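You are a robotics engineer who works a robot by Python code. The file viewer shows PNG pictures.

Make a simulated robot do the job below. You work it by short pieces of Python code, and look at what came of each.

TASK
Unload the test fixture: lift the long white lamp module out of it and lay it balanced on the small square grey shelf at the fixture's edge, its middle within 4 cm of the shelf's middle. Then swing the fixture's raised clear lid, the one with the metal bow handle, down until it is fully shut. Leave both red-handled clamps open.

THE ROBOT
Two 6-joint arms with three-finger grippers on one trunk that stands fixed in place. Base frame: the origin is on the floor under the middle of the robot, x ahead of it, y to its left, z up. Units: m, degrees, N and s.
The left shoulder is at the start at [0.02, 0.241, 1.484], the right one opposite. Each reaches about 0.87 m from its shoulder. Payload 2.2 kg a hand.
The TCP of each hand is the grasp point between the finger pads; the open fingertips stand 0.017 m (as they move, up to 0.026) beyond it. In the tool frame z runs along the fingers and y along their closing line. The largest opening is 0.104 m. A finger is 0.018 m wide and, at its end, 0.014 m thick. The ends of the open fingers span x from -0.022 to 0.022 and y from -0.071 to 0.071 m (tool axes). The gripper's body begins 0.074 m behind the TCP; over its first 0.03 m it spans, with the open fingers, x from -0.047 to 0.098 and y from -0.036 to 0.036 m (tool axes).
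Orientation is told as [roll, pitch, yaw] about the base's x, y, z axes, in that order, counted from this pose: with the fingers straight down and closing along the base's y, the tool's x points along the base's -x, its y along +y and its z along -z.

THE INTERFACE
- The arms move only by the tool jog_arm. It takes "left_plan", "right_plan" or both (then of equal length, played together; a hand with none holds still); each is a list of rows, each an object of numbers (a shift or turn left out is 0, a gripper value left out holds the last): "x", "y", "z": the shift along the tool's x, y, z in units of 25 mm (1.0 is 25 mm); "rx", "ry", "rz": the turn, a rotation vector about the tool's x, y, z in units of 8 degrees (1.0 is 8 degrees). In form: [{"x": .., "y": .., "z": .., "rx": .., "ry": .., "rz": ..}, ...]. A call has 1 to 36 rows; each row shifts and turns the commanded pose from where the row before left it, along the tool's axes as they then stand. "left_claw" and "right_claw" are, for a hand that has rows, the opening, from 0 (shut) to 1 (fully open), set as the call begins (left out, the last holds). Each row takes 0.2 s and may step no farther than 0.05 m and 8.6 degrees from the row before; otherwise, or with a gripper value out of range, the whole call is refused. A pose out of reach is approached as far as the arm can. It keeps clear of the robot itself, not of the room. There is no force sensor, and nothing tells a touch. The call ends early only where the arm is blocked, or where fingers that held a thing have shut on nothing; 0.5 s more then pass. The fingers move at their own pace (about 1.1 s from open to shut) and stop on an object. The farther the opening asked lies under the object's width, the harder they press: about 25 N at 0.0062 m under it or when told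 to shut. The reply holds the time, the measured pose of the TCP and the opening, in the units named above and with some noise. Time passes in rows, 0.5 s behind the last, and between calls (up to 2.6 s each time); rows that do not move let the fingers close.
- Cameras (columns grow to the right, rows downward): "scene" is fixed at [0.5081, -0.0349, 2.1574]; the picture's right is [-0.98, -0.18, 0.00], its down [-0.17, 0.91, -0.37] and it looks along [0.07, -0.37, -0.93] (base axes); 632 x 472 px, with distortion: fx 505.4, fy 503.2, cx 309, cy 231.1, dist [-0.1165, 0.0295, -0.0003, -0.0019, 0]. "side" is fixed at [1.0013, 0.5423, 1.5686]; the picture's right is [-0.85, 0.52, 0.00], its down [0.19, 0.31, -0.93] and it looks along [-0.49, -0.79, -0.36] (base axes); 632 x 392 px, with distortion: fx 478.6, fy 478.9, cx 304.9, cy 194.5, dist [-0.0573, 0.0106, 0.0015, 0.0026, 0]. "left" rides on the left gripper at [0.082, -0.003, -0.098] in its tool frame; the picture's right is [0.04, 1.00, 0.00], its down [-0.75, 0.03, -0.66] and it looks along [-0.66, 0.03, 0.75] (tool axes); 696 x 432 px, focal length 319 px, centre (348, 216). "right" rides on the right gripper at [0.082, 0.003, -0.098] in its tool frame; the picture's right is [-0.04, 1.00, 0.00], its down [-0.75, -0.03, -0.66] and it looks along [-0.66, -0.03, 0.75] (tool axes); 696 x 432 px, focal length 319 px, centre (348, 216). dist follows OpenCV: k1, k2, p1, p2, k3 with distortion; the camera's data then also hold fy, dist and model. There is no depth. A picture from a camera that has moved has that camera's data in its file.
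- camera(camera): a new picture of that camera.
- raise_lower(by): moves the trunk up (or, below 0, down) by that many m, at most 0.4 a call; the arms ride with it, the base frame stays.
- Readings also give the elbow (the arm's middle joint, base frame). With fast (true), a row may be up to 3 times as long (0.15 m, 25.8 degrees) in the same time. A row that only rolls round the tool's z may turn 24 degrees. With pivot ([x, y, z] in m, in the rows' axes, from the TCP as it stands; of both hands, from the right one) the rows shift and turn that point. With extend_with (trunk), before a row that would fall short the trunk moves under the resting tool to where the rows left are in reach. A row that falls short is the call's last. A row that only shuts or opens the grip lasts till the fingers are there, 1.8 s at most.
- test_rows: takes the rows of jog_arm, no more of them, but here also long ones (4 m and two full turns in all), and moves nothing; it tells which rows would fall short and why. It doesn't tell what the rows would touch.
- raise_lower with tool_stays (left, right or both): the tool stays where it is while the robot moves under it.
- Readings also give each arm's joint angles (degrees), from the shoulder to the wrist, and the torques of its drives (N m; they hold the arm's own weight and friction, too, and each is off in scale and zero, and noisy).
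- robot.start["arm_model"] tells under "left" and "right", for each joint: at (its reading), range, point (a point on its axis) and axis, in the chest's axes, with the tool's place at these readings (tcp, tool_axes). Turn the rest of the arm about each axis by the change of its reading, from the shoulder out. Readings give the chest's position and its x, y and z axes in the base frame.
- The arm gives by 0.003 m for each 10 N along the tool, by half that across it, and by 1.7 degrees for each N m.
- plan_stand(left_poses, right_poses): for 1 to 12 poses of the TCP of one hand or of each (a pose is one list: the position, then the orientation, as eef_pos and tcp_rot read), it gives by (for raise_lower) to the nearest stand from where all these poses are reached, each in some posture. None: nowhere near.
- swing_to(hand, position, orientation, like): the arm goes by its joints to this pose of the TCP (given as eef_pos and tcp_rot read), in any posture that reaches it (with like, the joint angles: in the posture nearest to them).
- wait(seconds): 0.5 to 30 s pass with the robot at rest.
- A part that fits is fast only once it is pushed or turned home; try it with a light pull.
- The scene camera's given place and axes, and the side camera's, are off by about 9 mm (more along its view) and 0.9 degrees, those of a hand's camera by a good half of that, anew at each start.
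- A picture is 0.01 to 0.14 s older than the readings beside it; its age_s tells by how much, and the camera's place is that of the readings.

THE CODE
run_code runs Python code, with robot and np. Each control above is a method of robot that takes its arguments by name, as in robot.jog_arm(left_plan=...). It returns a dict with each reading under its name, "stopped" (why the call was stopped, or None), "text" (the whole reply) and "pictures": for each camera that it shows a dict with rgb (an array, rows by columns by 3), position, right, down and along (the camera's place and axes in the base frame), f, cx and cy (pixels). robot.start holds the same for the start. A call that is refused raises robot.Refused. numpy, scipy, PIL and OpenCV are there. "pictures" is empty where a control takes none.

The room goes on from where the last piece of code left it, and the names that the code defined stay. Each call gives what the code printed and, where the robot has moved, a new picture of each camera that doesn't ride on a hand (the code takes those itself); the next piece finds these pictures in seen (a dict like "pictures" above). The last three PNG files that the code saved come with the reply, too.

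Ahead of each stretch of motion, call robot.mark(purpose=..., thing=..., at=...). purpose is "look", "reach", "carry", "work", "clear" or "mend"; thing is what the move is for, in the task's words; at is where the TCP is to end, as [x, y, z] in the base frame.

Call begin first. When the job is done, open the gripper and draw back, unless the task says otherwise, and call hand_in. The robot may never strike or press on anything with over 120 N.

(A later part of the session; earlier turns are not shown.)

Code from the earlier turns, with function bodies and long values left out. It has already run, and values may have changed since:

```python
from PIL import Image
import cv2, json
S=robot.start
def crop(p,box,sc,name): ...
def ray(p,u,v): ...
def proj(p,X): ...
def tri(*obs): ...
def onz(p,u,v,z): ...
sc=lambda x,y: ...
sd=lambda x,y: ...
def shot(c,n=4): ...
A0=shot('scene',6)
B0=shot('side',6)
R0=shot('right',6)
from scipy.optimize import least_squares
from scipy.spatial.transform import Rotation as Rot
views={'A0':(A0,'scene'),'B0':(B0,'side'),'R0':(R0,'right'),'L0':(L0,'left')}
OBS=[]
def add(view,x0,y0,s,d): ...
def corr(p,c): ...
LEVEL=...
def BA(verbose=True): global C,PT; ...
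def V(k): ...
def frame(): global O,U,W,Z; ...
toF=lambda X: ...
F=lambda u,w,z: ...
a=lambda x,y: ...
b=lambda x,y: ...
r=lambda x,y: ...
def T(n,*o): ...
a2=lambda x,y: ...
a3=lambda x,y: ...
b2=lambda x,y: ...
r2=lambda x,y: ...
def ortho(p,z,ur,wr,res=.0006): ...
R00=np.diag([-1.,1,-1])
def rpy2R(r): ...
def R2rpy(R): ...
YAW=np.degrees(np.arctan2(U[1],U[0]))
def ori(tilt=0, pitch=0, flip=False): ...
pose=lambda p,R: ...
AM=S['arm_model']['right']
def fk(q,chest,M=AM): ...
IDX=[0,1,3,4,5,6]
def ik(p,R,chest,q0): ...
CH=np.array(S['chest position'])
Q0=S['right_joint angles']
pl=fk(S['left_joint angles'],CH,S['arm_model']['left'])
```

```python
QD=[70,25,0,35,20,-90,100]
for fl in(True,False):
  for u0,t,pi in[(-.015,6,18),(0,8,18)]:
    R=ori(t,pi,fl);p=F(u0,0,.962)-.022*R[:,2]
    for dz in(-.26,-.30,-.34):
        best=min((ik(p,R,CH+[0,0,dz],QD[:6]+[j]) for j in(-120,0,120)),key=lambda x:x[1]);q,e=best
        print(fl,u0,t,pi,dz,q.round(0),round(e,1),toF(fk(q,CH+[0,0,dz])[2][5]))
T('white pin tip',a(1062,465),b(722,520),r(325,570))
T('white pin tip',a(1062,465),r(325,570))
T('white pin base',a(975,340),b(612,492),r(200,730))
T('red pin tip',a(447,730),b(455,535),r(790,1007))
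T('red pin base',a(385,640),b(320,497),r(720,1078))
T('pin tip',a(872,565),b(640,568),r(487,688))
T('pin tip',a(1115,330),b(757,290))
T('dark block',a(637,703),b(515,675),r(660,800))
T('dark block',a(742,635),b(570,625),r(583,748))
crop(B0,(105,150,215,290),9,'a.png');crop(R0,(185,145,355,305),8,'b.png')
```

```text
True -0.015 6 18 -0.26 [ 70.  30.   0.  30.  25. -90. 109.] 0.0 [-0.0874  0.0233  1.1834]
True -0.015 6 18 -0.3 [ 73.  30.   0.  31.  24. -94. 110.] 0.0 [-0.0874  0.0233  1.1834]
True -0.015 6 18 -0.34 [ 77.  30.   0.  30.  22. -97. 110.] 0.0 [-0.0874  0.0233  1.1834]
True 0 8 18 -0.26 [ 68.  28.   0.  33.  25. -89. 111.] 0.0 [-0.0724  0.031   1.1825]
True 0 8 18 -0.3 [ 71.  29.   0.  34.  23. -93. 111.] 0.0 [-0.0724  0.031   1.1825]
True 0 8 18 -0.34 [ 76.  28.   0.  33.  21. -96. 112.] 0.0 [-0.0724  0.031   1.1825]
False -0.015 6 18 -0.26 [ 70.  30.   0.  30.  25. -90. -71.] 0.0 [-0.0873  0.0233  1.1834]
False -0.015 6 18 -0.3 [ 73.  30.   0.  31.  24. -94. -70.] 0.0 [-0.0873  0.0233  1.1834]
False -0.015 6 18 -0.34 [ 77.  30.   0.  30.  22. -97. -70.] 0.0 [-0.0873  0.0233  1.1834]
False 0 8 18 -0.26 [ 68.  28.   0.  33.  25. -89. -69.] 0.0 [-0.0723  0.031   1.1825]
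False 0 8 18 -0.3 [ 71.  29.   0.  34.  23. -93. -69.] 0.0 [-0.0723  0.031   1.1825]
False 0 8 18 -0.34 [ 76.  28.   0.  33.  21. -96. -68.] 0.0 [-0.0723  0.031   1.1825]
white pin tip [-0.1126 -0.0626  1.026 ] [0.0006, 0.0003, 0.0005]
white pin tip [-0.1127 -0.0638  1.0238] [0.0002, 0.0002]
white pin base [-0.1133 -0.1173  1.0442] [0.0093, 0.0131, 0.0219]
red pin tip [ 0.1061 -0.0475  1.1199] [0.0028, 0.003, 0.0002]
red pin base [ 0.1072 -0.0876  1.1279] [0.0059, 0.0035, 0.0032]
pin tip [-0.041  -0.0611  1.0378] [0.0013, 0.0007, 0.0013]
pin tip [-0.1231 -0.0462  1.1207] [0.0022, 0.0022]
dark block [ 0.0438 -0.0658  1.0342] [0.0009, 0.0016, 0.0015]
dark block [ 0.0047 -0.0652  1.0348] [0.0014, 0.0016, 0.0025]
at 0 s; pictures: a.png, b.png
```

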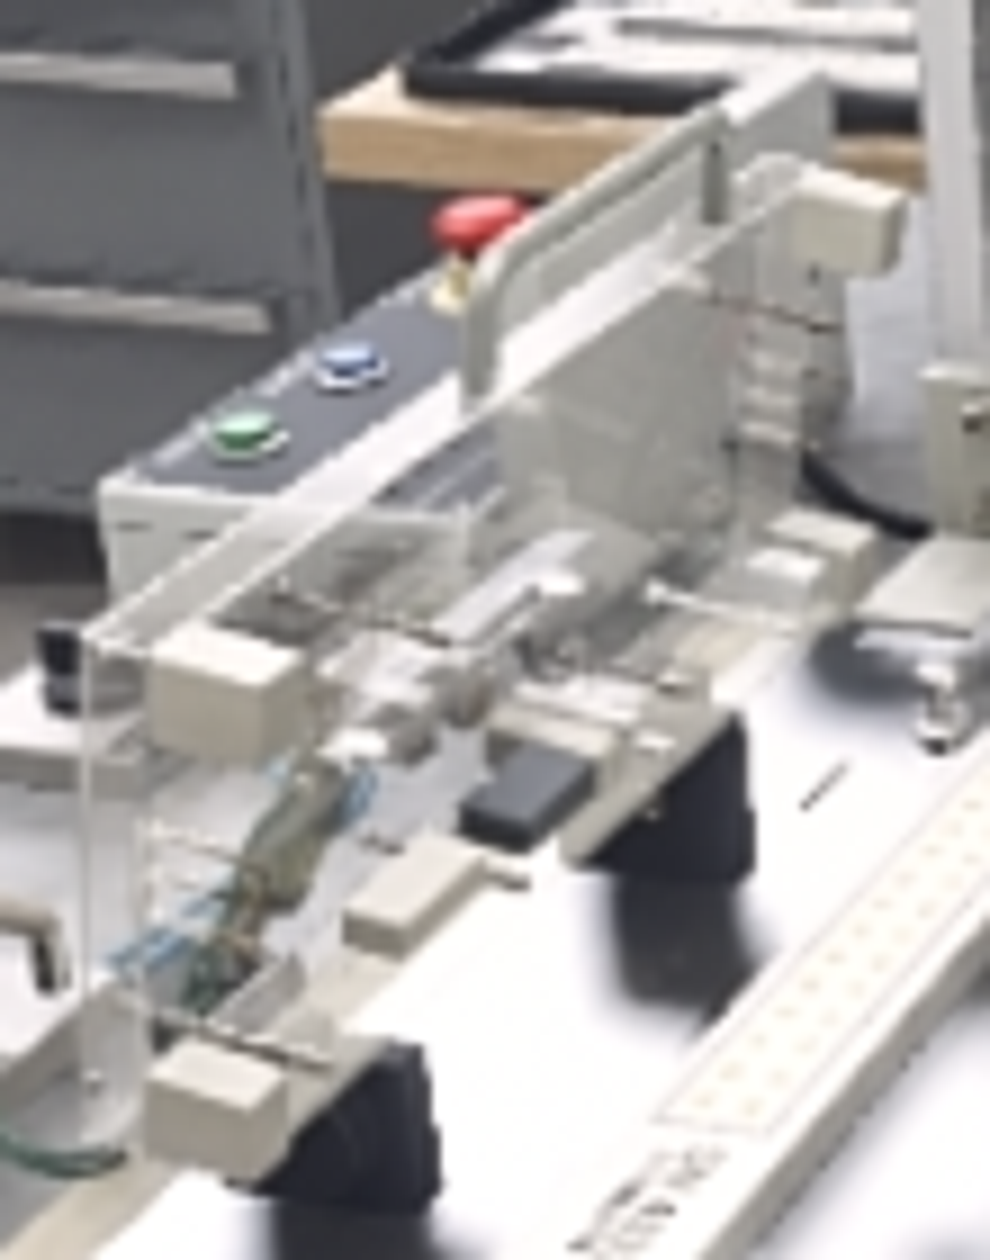

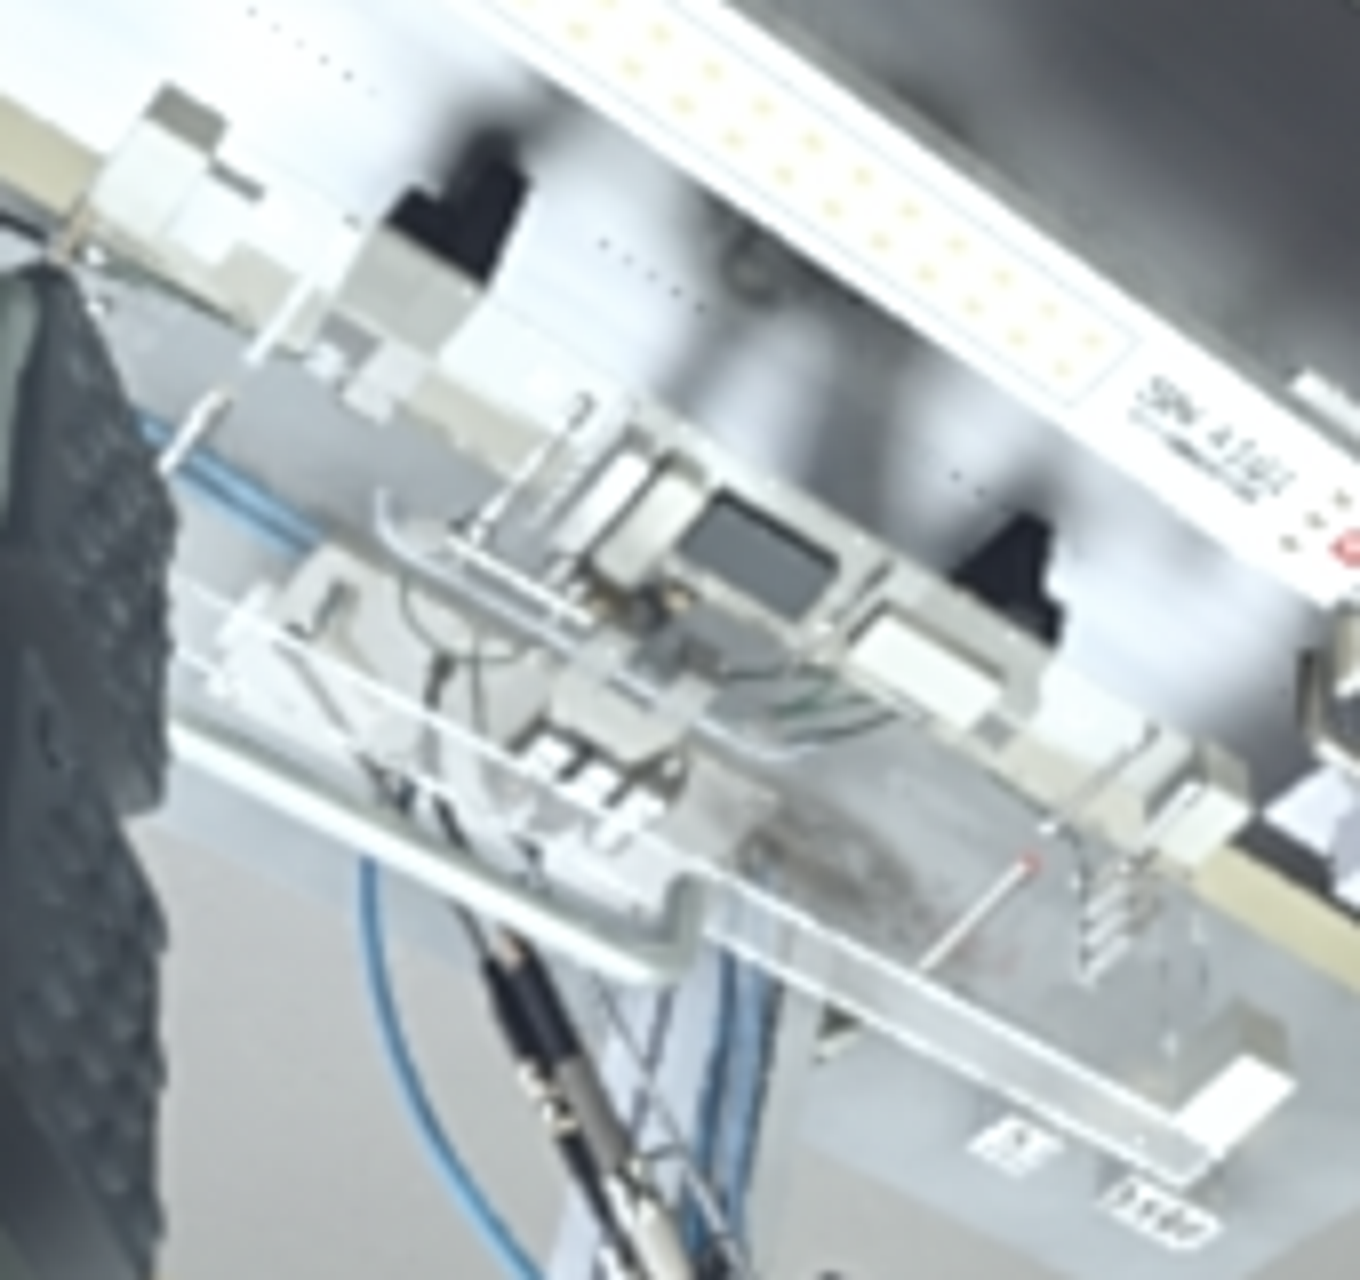

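```python
RG=ori(6,18,True)
print('post -u',toF(onz(V('A0'),822/2.2,335/2.2,.90)),toF(onz(V('A0'),845/2.2,325/2.2,.90)))
for tgt in[(-.03,.05,1.38),(-.04,.10,1.38),(-.05,.15,1.38),(-.05,.2,1.40)]:
    p=F(*tgt);q,e=ik(p,RG,CH,QD);print(tgt,q.round(0),round(e,2))
    p0=np.array(S['right_eef_pos'])
    for s in np.linspace(0,1,9):
        x,R,pts,_=fk(np.array(Q0)*(1-s)+q*s,CH);d=(p-p0)/np.linalg.norm(p-p0)
        k=np.clip((x-p0)@d,0,np.linalg.norm(p-p0))
        print('  ',toF(x).round(2),'wrist',toF(pts[5]).round(2),'elb',toF(pts[3]).round(2),round(np.linalg.norm(x-p0-k*d),2),R[:,2].round(2))
```

```text
post -u [-0.366  -0.0722  0.9   ] [-0.4007 -0.067   0.9   ]
(-0.03, 0.05, 1.38) [  69.   32.    0.   56.   29. -114.  120.] 0.0
   [-0.13  0.31  1.48] wrist [-0.13  0.31  1.69] elb [-0.38  0.5   1.77] 0.0 [ 0.  0. -1.]
   [-0.17  0.25  1.52] wrist [-0.2   0.28  1.73] elb [-0.45  0.47  1.72] 0.09 [ 0.21 -0.01 -0.98]
   [-0.22  0.18  1.54] wrist [-0.27  0.24  1.73] elb [-0.5   0.45  1.65] 0.16 [ 0.37 -0.02 -0.93]
   [-0.26  0.13  1.53] wrist [-0.33  0.2   1.71] elb [-0.51  0.42  1.57] 0.21 [ 0.48 -0.04 -0.88]
   [-0.28  0.08  1.49] wrist [-0.35  0.16  1.67] elb [-0.49  0.39  1.5 ] 0.24 [ 0.53 -0.04 -0.85]
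   [-0.27  0.04  1.45] wrist [-0.34  0.12  1.63] elb [-0.44  0.36  1.44] 0.23 [ 0.53 -0.01 -0.85]
   [-0.21  0.02  1.4 ] wrist [-0.29  0.09  1.59] elb [-0.37  0.33  1.4 ] 0.18 [ 0.48  0.05 -0.87]
   [-0.13  0.02  1.38] wrist [-0.21  0.06  1.57] elb [-0.29  0.32  1.4 ] 0.1 [ 0.4   0.12 -0.91]
   [-0.03  0.05  1.38] wrist [-0.1   0.07  1.58] elb [-0.19  0.32  1.41] 0.0 [ 0.29  0.15 -0.95]
(-0.04, 0.1, 1.38) [  56.   38.    0.   78.   45. -115.  133.] 20.47
   [-0.13  0.31  1.48] wrist [-0.13  0.31  1.69] elb [-0.38  0.5   1.77] 0.0 [ 0.  0. -1.]
   [-0.16  0.27  1.5 ] wrist [-0.19  0.28  1.71] elb [-0.44  0.47  1.72] 0.06 [ 0.14  0.01 -0.99]
   [-0.2   0.22  1.5 ] wrist [-0.24  0.25  1.71] elb [-0.49  0.45  1.66] 0.11 [ 0.25  0.02 -0.97]
   [-0.22  0.18  1.49] wrist [-0.28  0.22  1.69] elb [-0.5   0.42  1.58] 0.15 [ 0.35  0.03 -0.94]
   [-0.23  0.14  1.46] wrist [-0.3   0.19  1.66] elb [-0.5   0.39  1.51] 0.17 [ 0.41  0.04 -0.91]
   [-0.22  0.11  1.43] wrist [-0.29  0.16  1.62] elb [-0.46  0.37  1.45] 0.16 [ 0.44  0.06 -0.89]
   [-0.18  0.09  1.4 ] wrist [-0.26  0.14  1.59] elb [-0.4   0.35  1.4 ] 0.13 [ 0.45  0.09 -0.89]
   [-0.12  0.08  1.38] wrist [-0.2   0.13  1.57] elb [-0.33  0.33  1.37] 0.08 [ 0.42  0.13 -0.9 ]
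   [-0.04  0.1   1.37] wrist [-0.12  0.13  1.57] elb [-0.24  0.33  1.36] 0.01 [ 0.37  0.17 -0.91]
(-0.05, 0.15, 1.38) [  46.   44.    0.   94.   57. -115.  145.] 25.07
   [-0.13  0.31  1.48] wrist [-0.13  0.31  1.69] elb [-0.38  0.5   1.77] 0.0 [ 0.  0. -1.]
   [-0.16  0.28  1.49] wrist [-0.18  0.29  1.7 ] elb [-0.44  0.47  1.72] 0.05 [ 0.08  0.03 -1.  ]
   [-0.19  0.25  1.48] wrist [-0.22  0.27  1.69] elb [-0.48  0.45  1.66] 0.09 [ 0.17  0.05 -0.99]
   [-0.2   0.22  1.47] wrist [-0.25  0.24  1.67] elb [-0.5   0.42  1.6 ] 0.11 [ 0.24  0.06 -0.97]
   [-0.21  0.19  1.44] wrist [-0.26  0.22  1.65] elb [-0.5   0.4   1.53] 0.13 [ 0.3   0.08 -0.95]
   [-0.19  0.17  1.42] wrist [-0.26  0.2   1.62] elb [-0.47  0.38  1.46] 0.12 [ 0.35  0.1  -0.93]
   [-0.16  0.15  1.4 ] wrist [-0.24  0.19  1.59] elb [-0.43  0.36  1.4 ] 0.1 [ 0.38  0.13 -0.92]
   [-0.11  0.14  1.38] wrist [-0.2   0.18  1.57] elb [-0.37  0.35  1.36] 0.06 [ 0.39  0.16 -0.91]
   [-0.05  0.15  1.37] wrist [-0.14  0.18  1.56] elb [-0.3   0.34  1.34] 0.01 [ 0.39  0.19 -0.9 ]
(-0.05, 0.2, 1.4) [  43.   49.    0.  106.   67. -115.  156.] 31.11
   [-0.13  0.31  1.48] wrist [-0.13  0.31  1.69] elb [-0.38  0.5   1.77] 0.0 [ 0.  0. -1.]
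   [-0.16  0.29  1.48] wrist [-0.17  0.3   1.69] elb [-0.43  0.47  1.73] 0.04 [ 0.05  0.04 -1.  ]
   [-0.18  0.27  1.47] wrist [-0.21  0.28  1.68] elb [-0.48  0.45  1.67] 0.07 [ 0.11  0.06 -0.99]
   [-0.19  0.25  1.46] wrist [-0.23  0.26  1.66] elb [-0.5   0.43  1.61] 0.09 [ 0.17  0.09 -0.98]
   [-0.19  0.23  1.44] wrist [-0.24  0.25  1.64] elb [-0.5   0.4   1.54] 0.1 [ 0.23  0.11 -0.97]
   [-0.18  0.21  1.42] wrist [-0.24  0.24  1.62] elb [-0.48  0.38  1.47] 0.1 [ 0.28  0.14 -0.95]
   [-0.15  0.2   1.4 ] wrist [-0.22  0.23  1.6 ] elb [-0.44  0.36  1.42] 0.09 [ 0.33  0.16 -0.93]
   [-0.11  0.2   1.39] wrist [-0.19  0.23  1.58] elb [-0.39  0.35  1.37] 0.05 [ 0.37  0.19 -0.91]
   [-0.06  0.2   1.39] wrist [-0.15  0.23  1.58] elb [-0.33  0.34  1.34] 0.01 [ 0.4   0.21 -0.89]
at 0 s; pictures: none, as the robot has not moved
```

```python
def show(r):
    global last
    last=r
    print('stopped',r['stopped'],'t',r['t'],'F',toF(np.array(r['right_eef_pos'])),r['right_tcp_rot'],'grip',r['right_grip_width'],'\n q',r['right_joint angles'],'tau',r['right_joint torques'],'chest',r['chest position'])
p=F(-.035,.09,1.37);R=ori(20,18,True);q,e=ik(p,R,CH,QD);print(q.round(0),e)
assert e<.5
robot.mark(purpose='reach',thing='long white lamp module',at=[float(x) for x in F(-.02,0,.985)])
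try: show(robot.swing_to(hand='right',position=[float(x) for x in p],orientation=[float(x) for x in R2rpy(R)],like=[float(x) for x in q]))
except robot.Refused as ex: print('refused',ex)
R1=shot('right',3);crop(R1,(0,0,696,432),2,'a.png')
```

```text
[  52.   35.    0.   86.   34. -112.  129.] 3.461335980977395e-13
stopped None t 3.2 F [-0.0348  0.0902  1.3696] [21.0, 16.8, -128.1] grip 0.1039 
 q [-33.5, 144.4, 0.0, 86.6, 146.8, -32.6, 128.1] tau [18.26, 8.75, -0.09, -6.44, -0.12, 0.81, -0.02] chest [-0.0007, -0.0011, 1.4847]
at 3 s; pictures: scene, side, a.png
```

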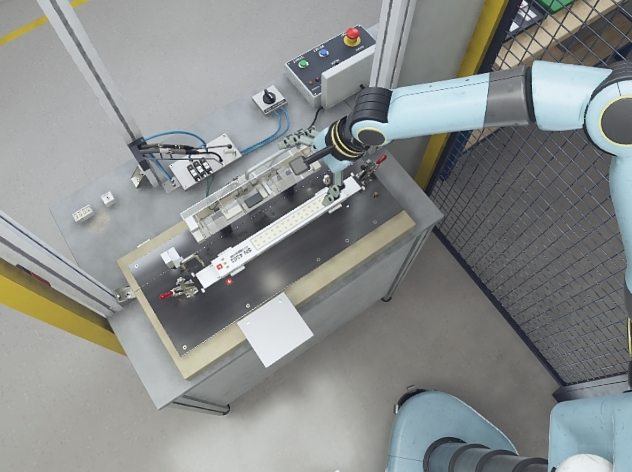

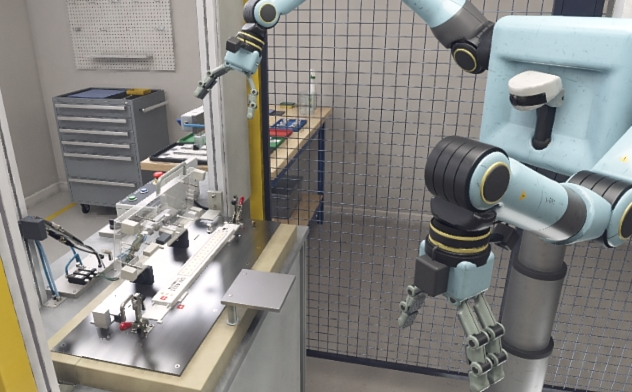

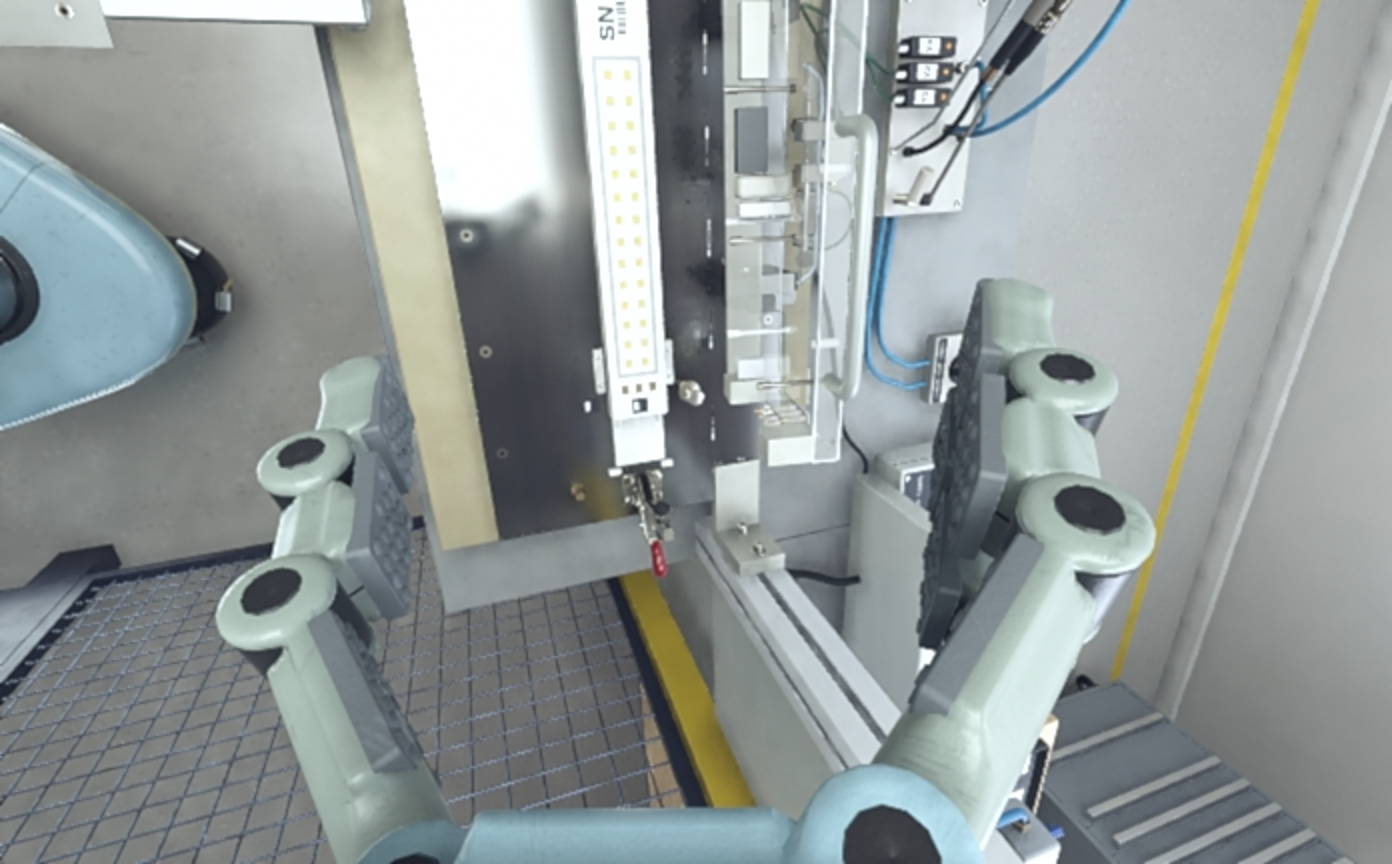

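```python
def ikfree(p,R,chest,q0):
    def f(x):
        q=np.zeros(7);q[IDX]=x;a,b,_,_=fk(q,chest)
        return np.r_[(a-p)*1000,Rot.from_matrix(b@R.T).as_rotvec()*200]
    s=least_squares(f,np.array(q0,float)[IDX]);q=np.zeros(7);q[IDX]=s.x
    return q,np.linalg.norm(s.fun)
Q1=last['right_joint angles']
print('fk check',fk(Q1,CH)[0]-last['right_eef_pos'])
for u0,t,pi in[(-.015,6,18),(-.03,6,20),(-.03,6,25),(-.02,5,30),(-.03,5,30),(-.03,5,35),(-.05,5,20),(-.06,5,20)]:
    R=ori(t,pi,True);p=F(u0,0,.962)-.022*R[:,2]
    for dz in(-.30,):
        q,e=ikfree(p,R,CH+[0,0,dz],[-70,148,0,35,155,-60,110])
        print(u0,t,pi,dz,q.round(0),round(e,1),toF(fk(q,CH+[0,0,dz])[2][5]))
def cur():return np.array(last['right_eef_pos']),rpy2R(last['right_tcp_rot'])
def rows(poses,start=None):
    p,R=start or cur();out=[]
    for p2,R2 in poses:
        d=R.T@(p2-p)/.025;w=np.degrees(Rot.from_matrix(R.T@R2).as_rotvec())/8
        out.append(dict(zip(('x','y','z','rx','ry','rz'),map(float,np.r_[d,w]))));p,R=p2,R2
    return out
for z in(1.33,1.25,.985):
    print(robot.test_rows(right_plan=rows([(F(-.022,.002,z),RG)]))['text'])
```

```text
fk check [-0.00239612 -0.00045243  0.00174445]
-0.015 6 18 -0.3 [-73. 150.   0.  31. 188. -64. 101.] 0.0 [-0.0874  0.0233  1.1834]
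-0.03 6 20 -0.3 [-70. 148.   0.  36. 189. -61.  98.] 0.0 [-0.1101  0.023   1.1808]
-0.03 6 25 -0.3 [-69. 146.   0.  38. 194. -59.  94.] 0.0 [-0.1289  0.0222  1.173 ]
-0.02 5 30 -0.3 [-71. 145.   0.  36. 201. -61.  90.] 0.0 [-0.1371  0.0177  1.164 ]
-0.03 5 30 -0.3 [-70. 144.   0.  38. 200. -60.  89.] 0.0 [-0.1471  0.0177  1.164 ]
-0.03 5 35 -0.3 [-70. 142.   0.  39. 206. -60.  84.] 0.0 [-0.1643  0.0167  1.153 ]
-0.05 5 20 -0.3 [-70. 146.   0.  36. 188. -62.  97.] 0.0 [-0.1301  0.0192  1.1811]
-0.06 5 20 -0.3 [-68. 145.   0.  38. 187. -62.  96.] 0.0 [-0.1401  0.0192  1.1811]
right hand would fall short: row 1 (row 1: joint 2, 4 at its end (1 is at the shoulder); short by 0.06 m and 9.0 degrees; another posture of the arm reaches the last pose; with extend_with the robot looks for a place from which the rows are in reach)
right hand would fall short: row 1 (row 1: joint 2, 4 at its end (1 is at the shoulder); short by 0.094 m and 9.0 degrees; another posture of the arm reaches the last pose; with extend_with the robot looks for a place from which the rows are in reach)
right hand would fall short: row 1 (row 1: joint 2, 4 at its end (1 is at the shoulder); short by 0.285 m and 11.0 degrees; the last pose is in reach with the trunk moved by -0.15 m; with extend_with the robot looks for a place from which the rows are in reach)
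at 3 s; pictures: scene, side
```

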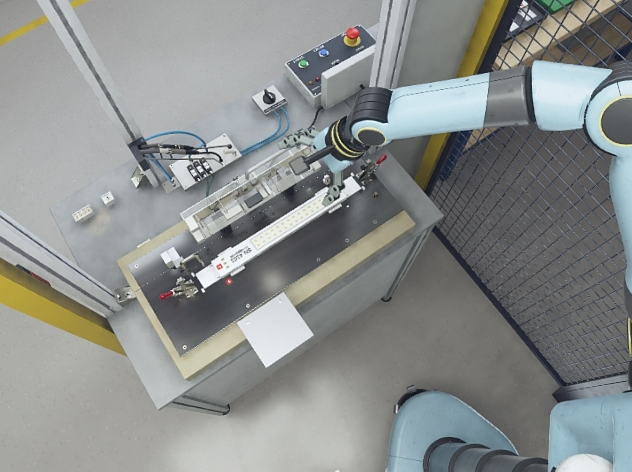

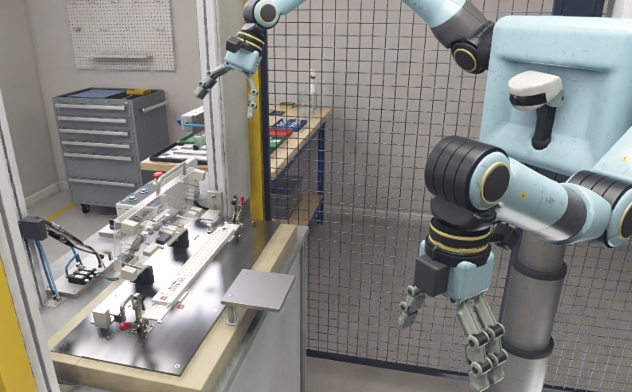

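```python
p0=cur()[0];res=[]
def evalswing(qa,qb,chest):
    pa=fk(qa,chest)[0];pb=fk(qb,chest)[0];L=np.linalg.norm(pb-pa);d=(pb-pa)/L;dev=0;sink=0;cl=9
    for s in np.linspace(0,1,13):
        x,R,pts,_=fk(np.array(qa)*(1-s)+np.array(qb)*s,chest)
        dev=max(dev,np.linalg.norm(x-pa-np.clip((x-pa)@d,0,L)*d));sink=max(sink,min(pa[2],pb[2])-x[2])
        cl=min(cl,*[np.linalg.norm(toF(y)[:2]-[-.37,-.06]) for y in(x,pts[5])])
    return round(dev,3),round(sink,3),round(cl,3)
for u0,w0 in[(-.02,.03),(0,.06),(-.03,.09),(.02,.10),(.0,.15),(.05,.15)]:
  for z in(1.26,1.32):
    for t in(8,20,30):
        p=F(u0,w0,z);R=ori(t,18,True);q,e=ik(p,R,CH,QD)
        if e<.5:
            qu,eu=ikfree(p,R,CH,Q1)
            print(u0,w0,z,t,q.round(0),*evalswing(Q1,q,CH),'up:',qu[[0,1,4]].round(0))
```

```text
-0.02 0.03 1.26 8 [ 59.  31.   0.  52.  30. -99. 117.] 0.307 0.024 0.062 up: [-64. 149. 183.]
-0.02 0.03 1.26 20 [ 49.  32.   0.  68.  29. -93. 120.] 0.258 0.019 0.11 up: [-57. 148. 172.]
-0.02 0.03 1.26 30 [ 42.  33.   0.  78.  26. -87. 122.] 0.231 0.019 0.137 up: [-54. 147. 147.]
-0.02 0.03 1.32 8 [  65.   31.    0.   52.   28. -105.  117.] 0.309 0.043 0.062 up: [-58. 149. 179.]
-0.02 0.03 1.32 20 [  56.   32.    0.   68.   28. -100.  120.] 0.259 0.037 0.11 up: [-50. 148. 167.]
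-0.02 0.03 1.32 30 [ 49.  33.   0.  78.  25. -94. 121.] 0.23 0.036 0.14 up: [-47. 147. 146.]
0 0.06 1.26 8 [  54.   29.    0.   62.   31. -102.  123.] 0.273 0.028 0.1 up: [-60. 151. 181.]
0 0.06 1.26 20 [ 46.  30.   0.  75.  27. -97. 124.] 0.24 0.026 0.138 up: [-54. 150. 167.]
0 0.06 1.26 30 [ 40.  30.   0.  84.  23. -90. 125.] 0.222 0.028 0.16 up: [-52. 150. 129.]
0 0.06 1.32 8 [  61.   29.    0.   62.   29. -108.  123.] 0.273 0.046 0.1 up: [-53. 151. 177.]
0 0.06 1.32 20 [  53.   30.    0.   75.   27. -103.  124.] 0.236 0.043 0.139 up: [-47. 150. 163.]
0 0.06 1.32 30 [ 47.  30.   0.  85.  23. -98. 124.] 0.216 0.046 0.163 up: [-44. 150. 136.]
-0.03 0.09 1.26 8 [  46.   34.    0.   75.   38. -106.  128.] 0.232 0.019 0.15 up: [-52. 146. 172.]
-0.03 0.09 1.26 20 [ 39.  35.   0.  87.  34. -99. 129.] 0.206 0.02 0.179 up: [-47. 145. 149.]
-0.03 0.09 1.26 30 [ 33.  35.   0.  95.  29. -93. 130.] 0.191 0.023 0.197 up: [-46. 145.  91.]
-0.03 0.09 1.32 8 [  53.   34.    0.   75.   37. -113.  129.] 0.233 0.037 0.151 up: [-45. 146. 168.]
-0.03 0.09 1.32 20 [  46.   35.    0.   87.   34. -107.  129.] 0.207 0.037 0.18 up: [-40. 145. 147.]
-0.03 0.09 1.32 30 [  40.   36.    0.   95.   30. -100.  130.] 0.191 0.041 0.2 up: [-38. 144. 110.]
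0.02 0.1 1.26 8 [  49.   27.    0.   73.   31. -106.  129.] 0.242 0.034 0.143 up: [-55. 153. 178.]
0.02 0.1 1.26 20 [  43.   27.    0.   84.   25. -101.  129.] 0.222 0.035 0.171 up: [-51. 153. 160.]
0.02 0.1 1.26 30 [ 37.  26.   0.  92.  19. -95. 128.] 0.213 0.039 0.188 up: [-49. 154.  99.]
0.02 0.1 1.32 8 [  56.   27.    0.   73.   30. -113.  129.] 0.238 0.053 0.143 up: [-48. 153. 175.]
0.02 0.1 1.32 20 [  49.   27.    0.   84.   25. -108.  129.] 0.215 0.056 0.172 up: [-44. 153. 158.]
0.02 0.1 1.32 30 [  44.   26.    0.   92.   20. -102.  127.] 0.203 0.061 0.19 up: [-42. 154. 121.]
0.0 0.15 1.26 8 [  40.   30.    0.   89.   38. -111.  137.] 0.21 0.031 0.201 up: [-47. 150. 167.]
0.0 0.15 1.26 20 [  35.   29.    0.   98.   30. -105.  136.] 0.201 0.036 0.218 up: [-44. 151. 130.]
0.0 0.15 1.26 30 [  30.   28.    0.  105.   22. -100.  134.] 0.197 0.044 0.229 up: [-43. 152.  60.]
0.0 0.15 1.32 20 [  42.   30.    0.   99.   31. -113.  136.] 0.194 0.057 0.22 up: [-36. 150. 138.]
0.0 0.15 1.32 30 [  37.   29.    0.  106.   23. -108.  134.] 0.191 0.064 0.232 up: [-35. 151.  90.]
0.05 0.15 1.26 8 [  45.   22.    0.   83.   28. -111.  134.] 0.224 0.046 0.179 up: [-51. 158. 179.]
0.05 0.15 1.26 20 [  40.   20.    0.   93.   20. -106.  132.] 0.217 0.053 0.198 up: [-48. 160. 153.]
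0.05 0.15 1.26 30 [  35.   19.    0.   99.   12. -100.  130.] 0.216 0.061 0.209 up: [-48. 161. 250.]
0.05 0.15 1.32 20 [  47.   20.    0.   93.   20. -113.  132.] 0.205 0.075 0.199 up: [-41. 160. 155.]
0.05 0.15 1.32 30 [  42.   19.    0.  100.   13. -108.  129.] 0.201 0.083 0.211 up: [-40. 161. 107.]
at 3 s; pictures: none, as the robot has not moved
```

```python
for tg in[(0,.07,1.28,20),(0,.10,1.28,25),(-.01,.12,1.28,32),(-.01,.13,1.28,40)]:
    p=F(*tg[:3]);R=ori(tg[3],18,True);q,e=ik(p,R,CH,QD);qu,_=ikfree(p,R,CH,Q1)
    print(tg,q.round(0),evalswing(Q1,q,CH),qu.round(0))
    if qu[1]<148.3:continue
    try:
        show(robot.swing_to(hand='right',position=[float(x) for x in p],orientation=[float(x) for x in R2rpy(R)],like=[float(x) for x in q]));break
    except robot.Refused as ex: print('refused',ex)
R2=shot('right',3);crop(R2,(0,0,696,432),2,'a.png')
```

```text
(0, 0.07, 1.28, 20) [  47.   30.    0.   79.   28. -100.  126.] (np.float64(0.231), np.float64(0.033), np.float64(0.15)) [-50. 150.   0.  78. 162. -24. 118.]
stopped None t 7.2 F [8.0000e-04 7.0900e-02 1.2808e+00] [21.0, 16.6, -128.3] grip 0.1039 
 q [46.6, 30.0, 0.0, 79.1, 27.8, -100.4, 125.6] tau [20.61, 6.5, -0.09, 7.1, 0.03, 0.85, 0.0] chest [-0.0006, -0.001, 1.4845]
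at 7 s; pictures: scene, side, a.png
```

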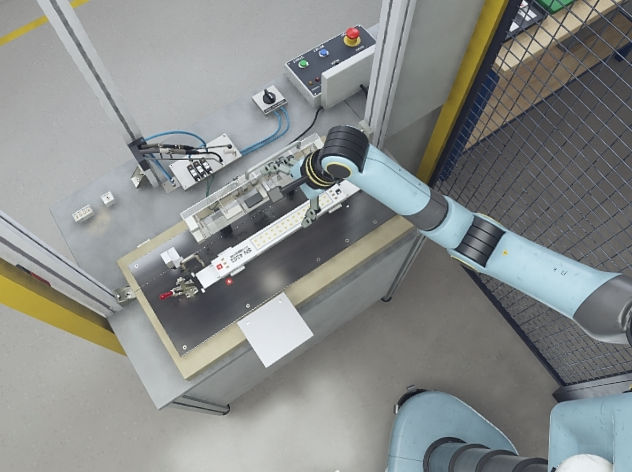

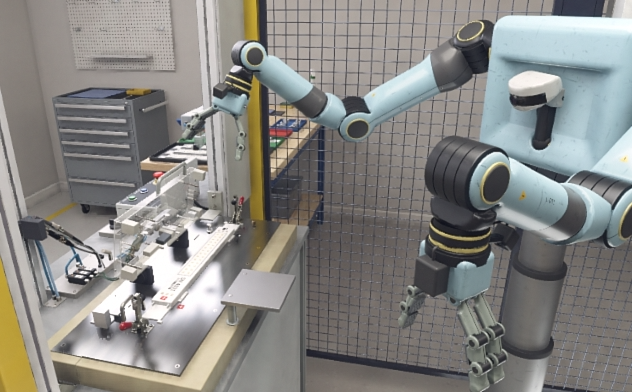

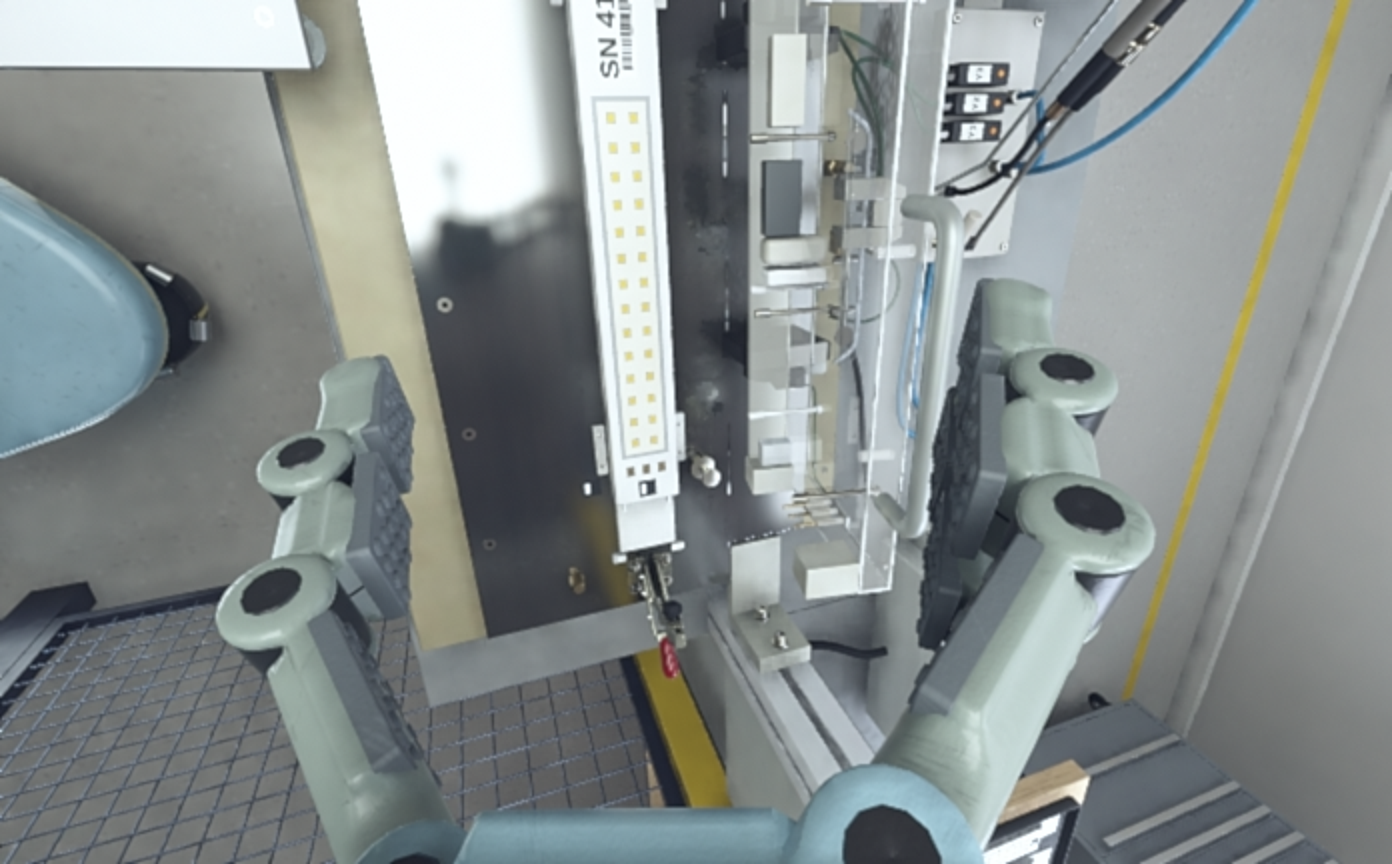

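```python
show(robot.raise_lower(by=-0.24))
R3=shot('right',3);crop(R3,(0,0,696,432),2,'a.png')
def addleds(name,p,rad=4):
    views[name]=(p,'right');q=V(name);im=p['rgb'].astype(float);Y=(im[...,0]+im[...,1])/2-im[...,2];n=0
    for j in(1,2):
        for i in range(14):
            X=PT[f'ledA{j}']+(PT[f'ledB{j}']-PT[f'ledA{j}'])*i/13
            nm=f'ledA{j}' if i==0 else f'ledB{j}' if i==13 else f'led{j}_{i}'
            x,y=proj(q,X)[0];rad=max(2,int(.0055*p['f']/((X-q['position'])@q['along'])));ok=True
            for it in range(4):
                xi,yi=int(x),int(y)
                if not(rad<xi<695-rad and rad<yi<431-rad):ok=False;break
                w=Y[yi-rad:yi+rad+1,xi-rad:xi+rad+1];w=w-np.median(w)
                if w.max()<15:ok=False;break
                w=np.clip(w-.3*w.max(),0,None);gy,gx=np.mgrid[yi-rad:yi+rad+1,xi-rad:xi+rad+1]+.5
                x,y=(w*gx).sum()/w.sum(),(w*gy).sum()/w.sum()
            if ok and i in(0,2,4,6,8,10,13):OBS.append((name,nm,x,y));n+=1;e=np.array([x,y])-proj(q,X)[0]
    print(name,n,e)
addleds('R1',R1);addleds('R2',R2)
add('R1',0,0,2,dict(s3=(467,235),s4=(486,352),s5=(503,453),km=(640,406),kp=(587,406),padB=(639,388)))
add('R2',0,0,2,dict(s3=(445,305),s4=(469.5,434.5),s5=(490,544),km=(648,487),kp=(587.5,489),padB=(646.5,469.5),sh2=(311,68),b2=(265,16)))
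BA(False);frame()
for n in['s3','ledA1','ledB1','sh1','sh3']:print(n,toF(PT[n]))
```

```text
stopped None t 10.8 F [-2.0000e-04  7.0700e-02  1.0409e+00] [21.0, 16.7, -128.3] grip 0.1039 
 q [47.2, 31.2, 0.0, 81.9, 29.4, -101.3, 126.9] tau [19.78, 6.85, -0.22, 6.6, 0.05, 0.89, -0.06] chest [0.0102, 0.0001, 1.2458]
R1 14 [ 3.57445561 -0.09050301]
R2 13 [-0.00441336  0.16203786]
rms 0.6708414729009599 [(('A0', 'ledA2'), array([-2. , -3.1])), (('A0', 'ledB2'), array([-1.4, -1.6])), (('R0', 'ledA2'), array([-2.8,  2.1])), (('R0', 'ledB2'), array([-1.3,  1.9])), (('B0', 'ledA2'), array([-4.1, -0.3])), (('R1', 'ledA2'), array([-2., -0.])), (('R1', 'led2_2'), array([ 3.5, -0.1])), (('R1', 'ledB2'), array([-4.1,  0.2])), (('R2', 'ledA2'), array([-2.2,  0.3])), (('R2', 'led2_2'), array([-1.4,  0.1]))]
scene [ 4.2 -3.6 -1.9] [ 0.17 -0.08  0.25]
side [ 3.3  1.5 -0.2] [-0.19  0.14  0.12]
right [ 3.5 -1.5  1.5] [-0.22 -0.16 -0.15]
left [ 0.5 -0.7 -1.1] [-0.06 -0.27  0.13]
U [0.70575589 0.7084551  0.        ] 45.109356562267266 O [ 0.66621269 -0.50694706  0.        ]
s3 [-0.0331  0.1196  0.9567]
ledA1 [ 0.0709 -0.0069  0.9729]
ledB1 [-0.1429 -0.007   0.9728]
sh1 [0.222  0.1555 1.017 ]
sh3 [0.0916 0.2782 1.0168]
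at 11 s; pictures: scene, side, a.png
```

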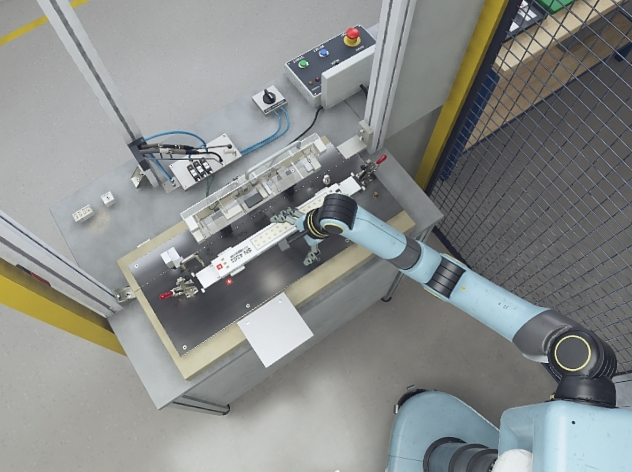

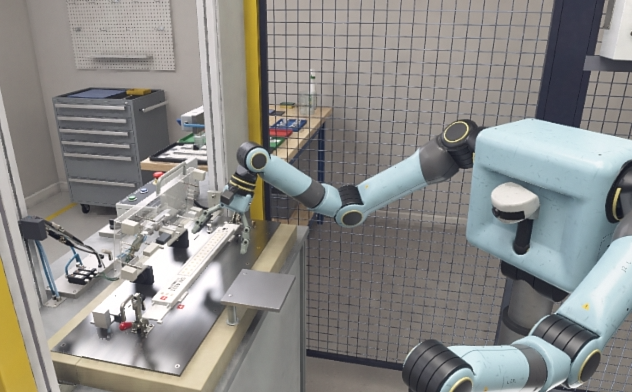

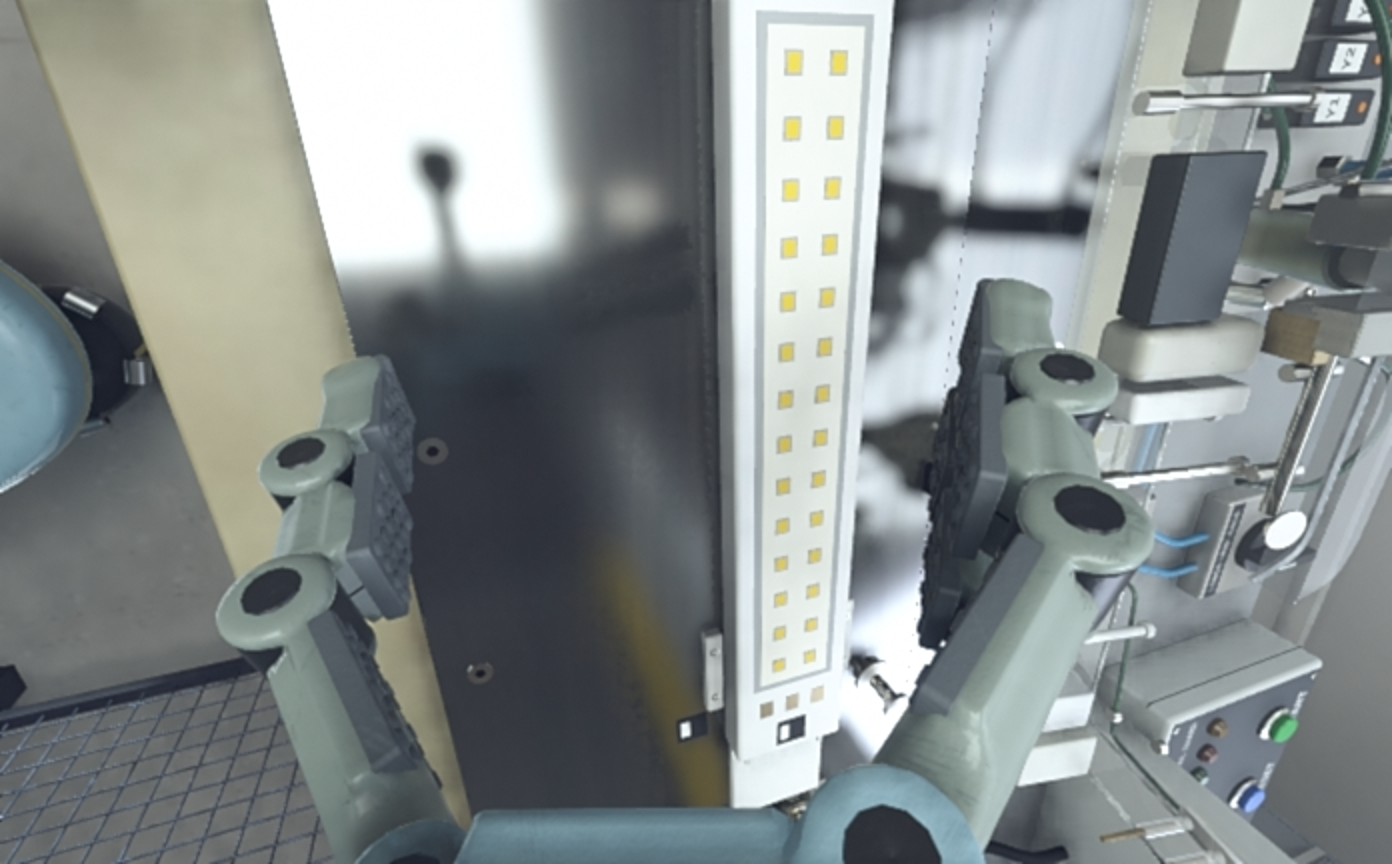

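```python
from scipy import ndimage as ni
OBS[:]=[o for o in OBS if not(o[0] in('R1','R2') and o[1].startswith('led'))]
def blobs(p,thr=30):
    im=p['rgb'].astype(float);Y=(im[...,0]+im[...,1])/2-im[...,2]
    lab,n=ni.label((Y>thr)&(im[...,0]>150));out=[]
    for k in range(1,n+1):
        m=lab==k
        if 2<m.sum()<900:
            y,x=ni.center_of_mass((Y-thr*.7)*m);out.append((x+.5,y+.5))
    return np.array(out)
def addleds(name,p,corners):
    # corners: {(row,i):(x,y) at 2x}
    views[name]=(p,'right');B=blobs(p)
    H,_=cv2.findHomography(np.array(list(corners),float),np.array(list(corners.values()),float)/2);n=0
    for j in(1,2):
        for i in(0,2,4,6,8,10,13):
            h=H@[j,i,1];h=h[:2]/h[2];d=np.linalg.norm(B-h,axis=1)
            if d.min()<2.5:
                nm=f'ledA{j}' if i==0 else f'ledB{j}' if i==13 else f'led{j}_{i}'
                OBS.append((name,nm,*B[d.argmin()]));n+=1
    print(name,n)
addleds('R1',R1,{(1,0):(627,75),(2,0):(608,75),(1,13):(645,361),(2,13):(629,362)})
addleds('R2',R2,{(1,0):(633,118),(2,0):(610,118),(1,13):(654,440),(2,13):(635,442)})
addleds('R3',R3,{(1,0):(839,62),(2,0):(793,62),(1,13):(809,656),(2,13):(779,665)})
add('R3',0,0,2,dict(s3=(432.5,451.5),s4=(480,673),km=(791.5,729.5),kp=(690.5,728),padB=(792,701.5)))
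OBS[:]=[o for o in OBS if o[1]!='kp']
LEVEL[2]+= [f'led{j}_{i}' for j in(1,2) for i in(2,4,6,8,10)]
BA(False);frame()
for n in['s3','s4','ledA1','ledA2','ledB1','ledB2','sh1','sh3']:print(n,toF(PT[n]))
print(last['chest axes'])
crop(R3,(320,270,460,410),8,'a.png')
r1=lambda x,y:(V('R1'),x/2,y/2);r2_=lambda x,y:(V('R2'),x/2,y/2);r3=lambda x,y:(V('R3'),x/2,y/2)
zt=PT['ledA1'][2];zp=PT['s3'][2]
print(toF(onz(*r3(729,150),zt)),toF(onz(*r3(883,150),zt)),toF(onz(*r3(714,150),zp)))
crop(R2,(340,0,500,310),4,'b.png')
```

```text
R1 14
R2 14
R3 8
rms 0.16621561377756974 []
scene [ 1.7 -2.5 -1.9] [0.21 0.04 0.15]
side [5.3 2.9 1.9] [-0.15  0.05  0.17]
right [ 5.6 -1.5  0.7] [-0.21 -0.28 -0.29]
left [ 0.6 -1.1 -1.4] [-0.04 -0.27  0.14]
U [0.70422536 0.7099765  0.        ] 45.23300365025172 O [ 0.66611331 -0.50679969  0.        ]
s3 [-0.0331  0.1195  0.9567]
s4 [-0.1231  0.1196  0.9566]
ledA1 [ 0.0711 -0.0075  0.9735]
ledA2 [0.0711 0.0064 0.9735]
ledB1 [-0.143  -0.0074  0.9735]
ledB2 [-0.143   0.0067  0.9735]
sh1 [0.2223 0.1555 1.0168]
sh3 [0.0921 0.2784 1.0166]
[[0.9992, 0.0, -0.0398], [0.0, 1.0, 0.0001], [0.0398, -0.0001, 0.9992]]
[0.0496 0.026  0.9735] [ 0.0481 -0.0241  0.9735] [0.0499 0.0241 0.9567]
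at 11 s; pictures: a.png, b.png
```

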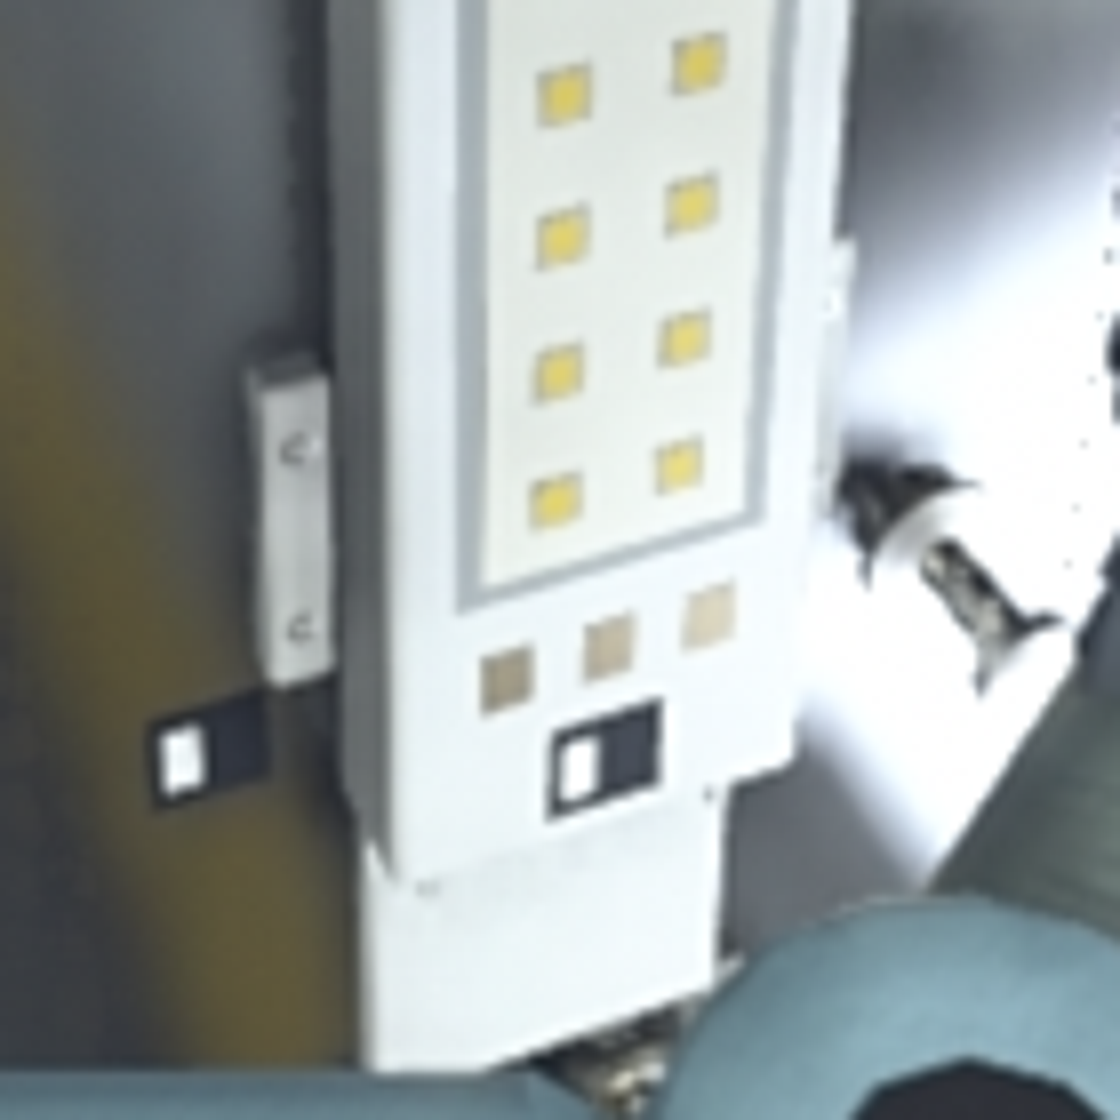

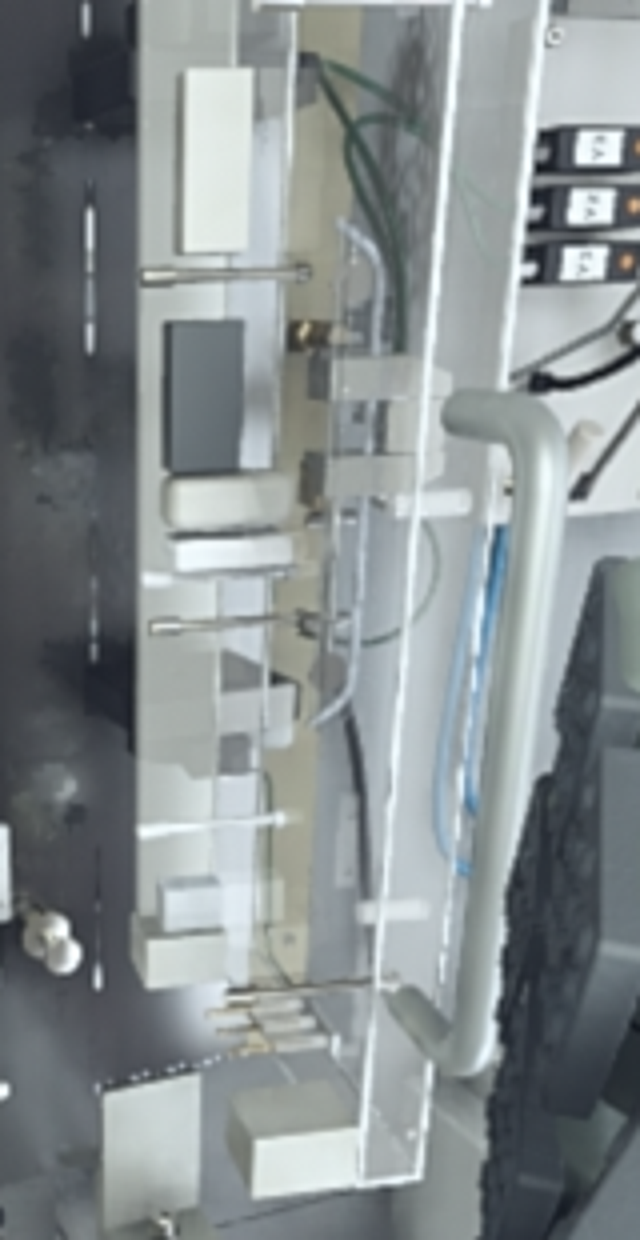

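```python
pc,Rc=cur()
def intool(p,pc,Rc):
    q=dict(p);q['position']=Rc.T@(p['position']-pc)
    for k in('right','down','along'):q[k]=Rc.T@p[k]
    return q
TC=intool(R3,pc,Rc);print({k:np.round(TC[k],4) for k in('position','right','down','along')})
T0=intool(R0,np.array(S['right_eef_pos']),rpy2R(S['right_tcp_rot']));print({k:np.round(T0[k],4) for k in('position','right','down','along')})
def draw(p,box,s,name,sets):
    im=cv2.resize(p['rgb'][box[1]:box[3],box[0]:box[2]],None,fx=s,fy=s,interpolation=cv2.INTER_CUBIC)
    for px,col in sets:
        for x,y in px:cv2.circle(im,(int((x-box[0])*s),int((y-box[1])*s)),4,col,-1)
    Image.fromarray(im).save(name)
tips=[(x,-.052,.017) for x in(-.009,.009)]+[(x,.052,.017) for x in(-.022,-.004,.004,.022)]
sets=[(proj(TC,tips),(255,0,0)),(proj(corr(TC,C['right']),tips),(0,255,0))]
draw(R2,(100,165,230,335),7,'a.png',sets);draw(R2,(450,130,590,300),7,'b.png',sets)
```

```text
{'position': array([ 0.0826,  0.0038, -0.0981]), 'right': array([-0.0406,  0.9992, -0.0012]), 'down': array([-0.7532, -0.0313, -0.657 ]), 'along': array([-0.6565, -0.0258,  0.7539])}
{'position': array([ 0.0822,  0.0023, -0.0988]), 'right': array([-4.030e-02,  9.992e-01,  8.000e-04]), 'down': array([-0.7536, -0.0298, -0.6567]), 'along': array([-0.6561, -0.027 ,  0.7541])}
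at 11 s; pictures: a.png, b.png
```

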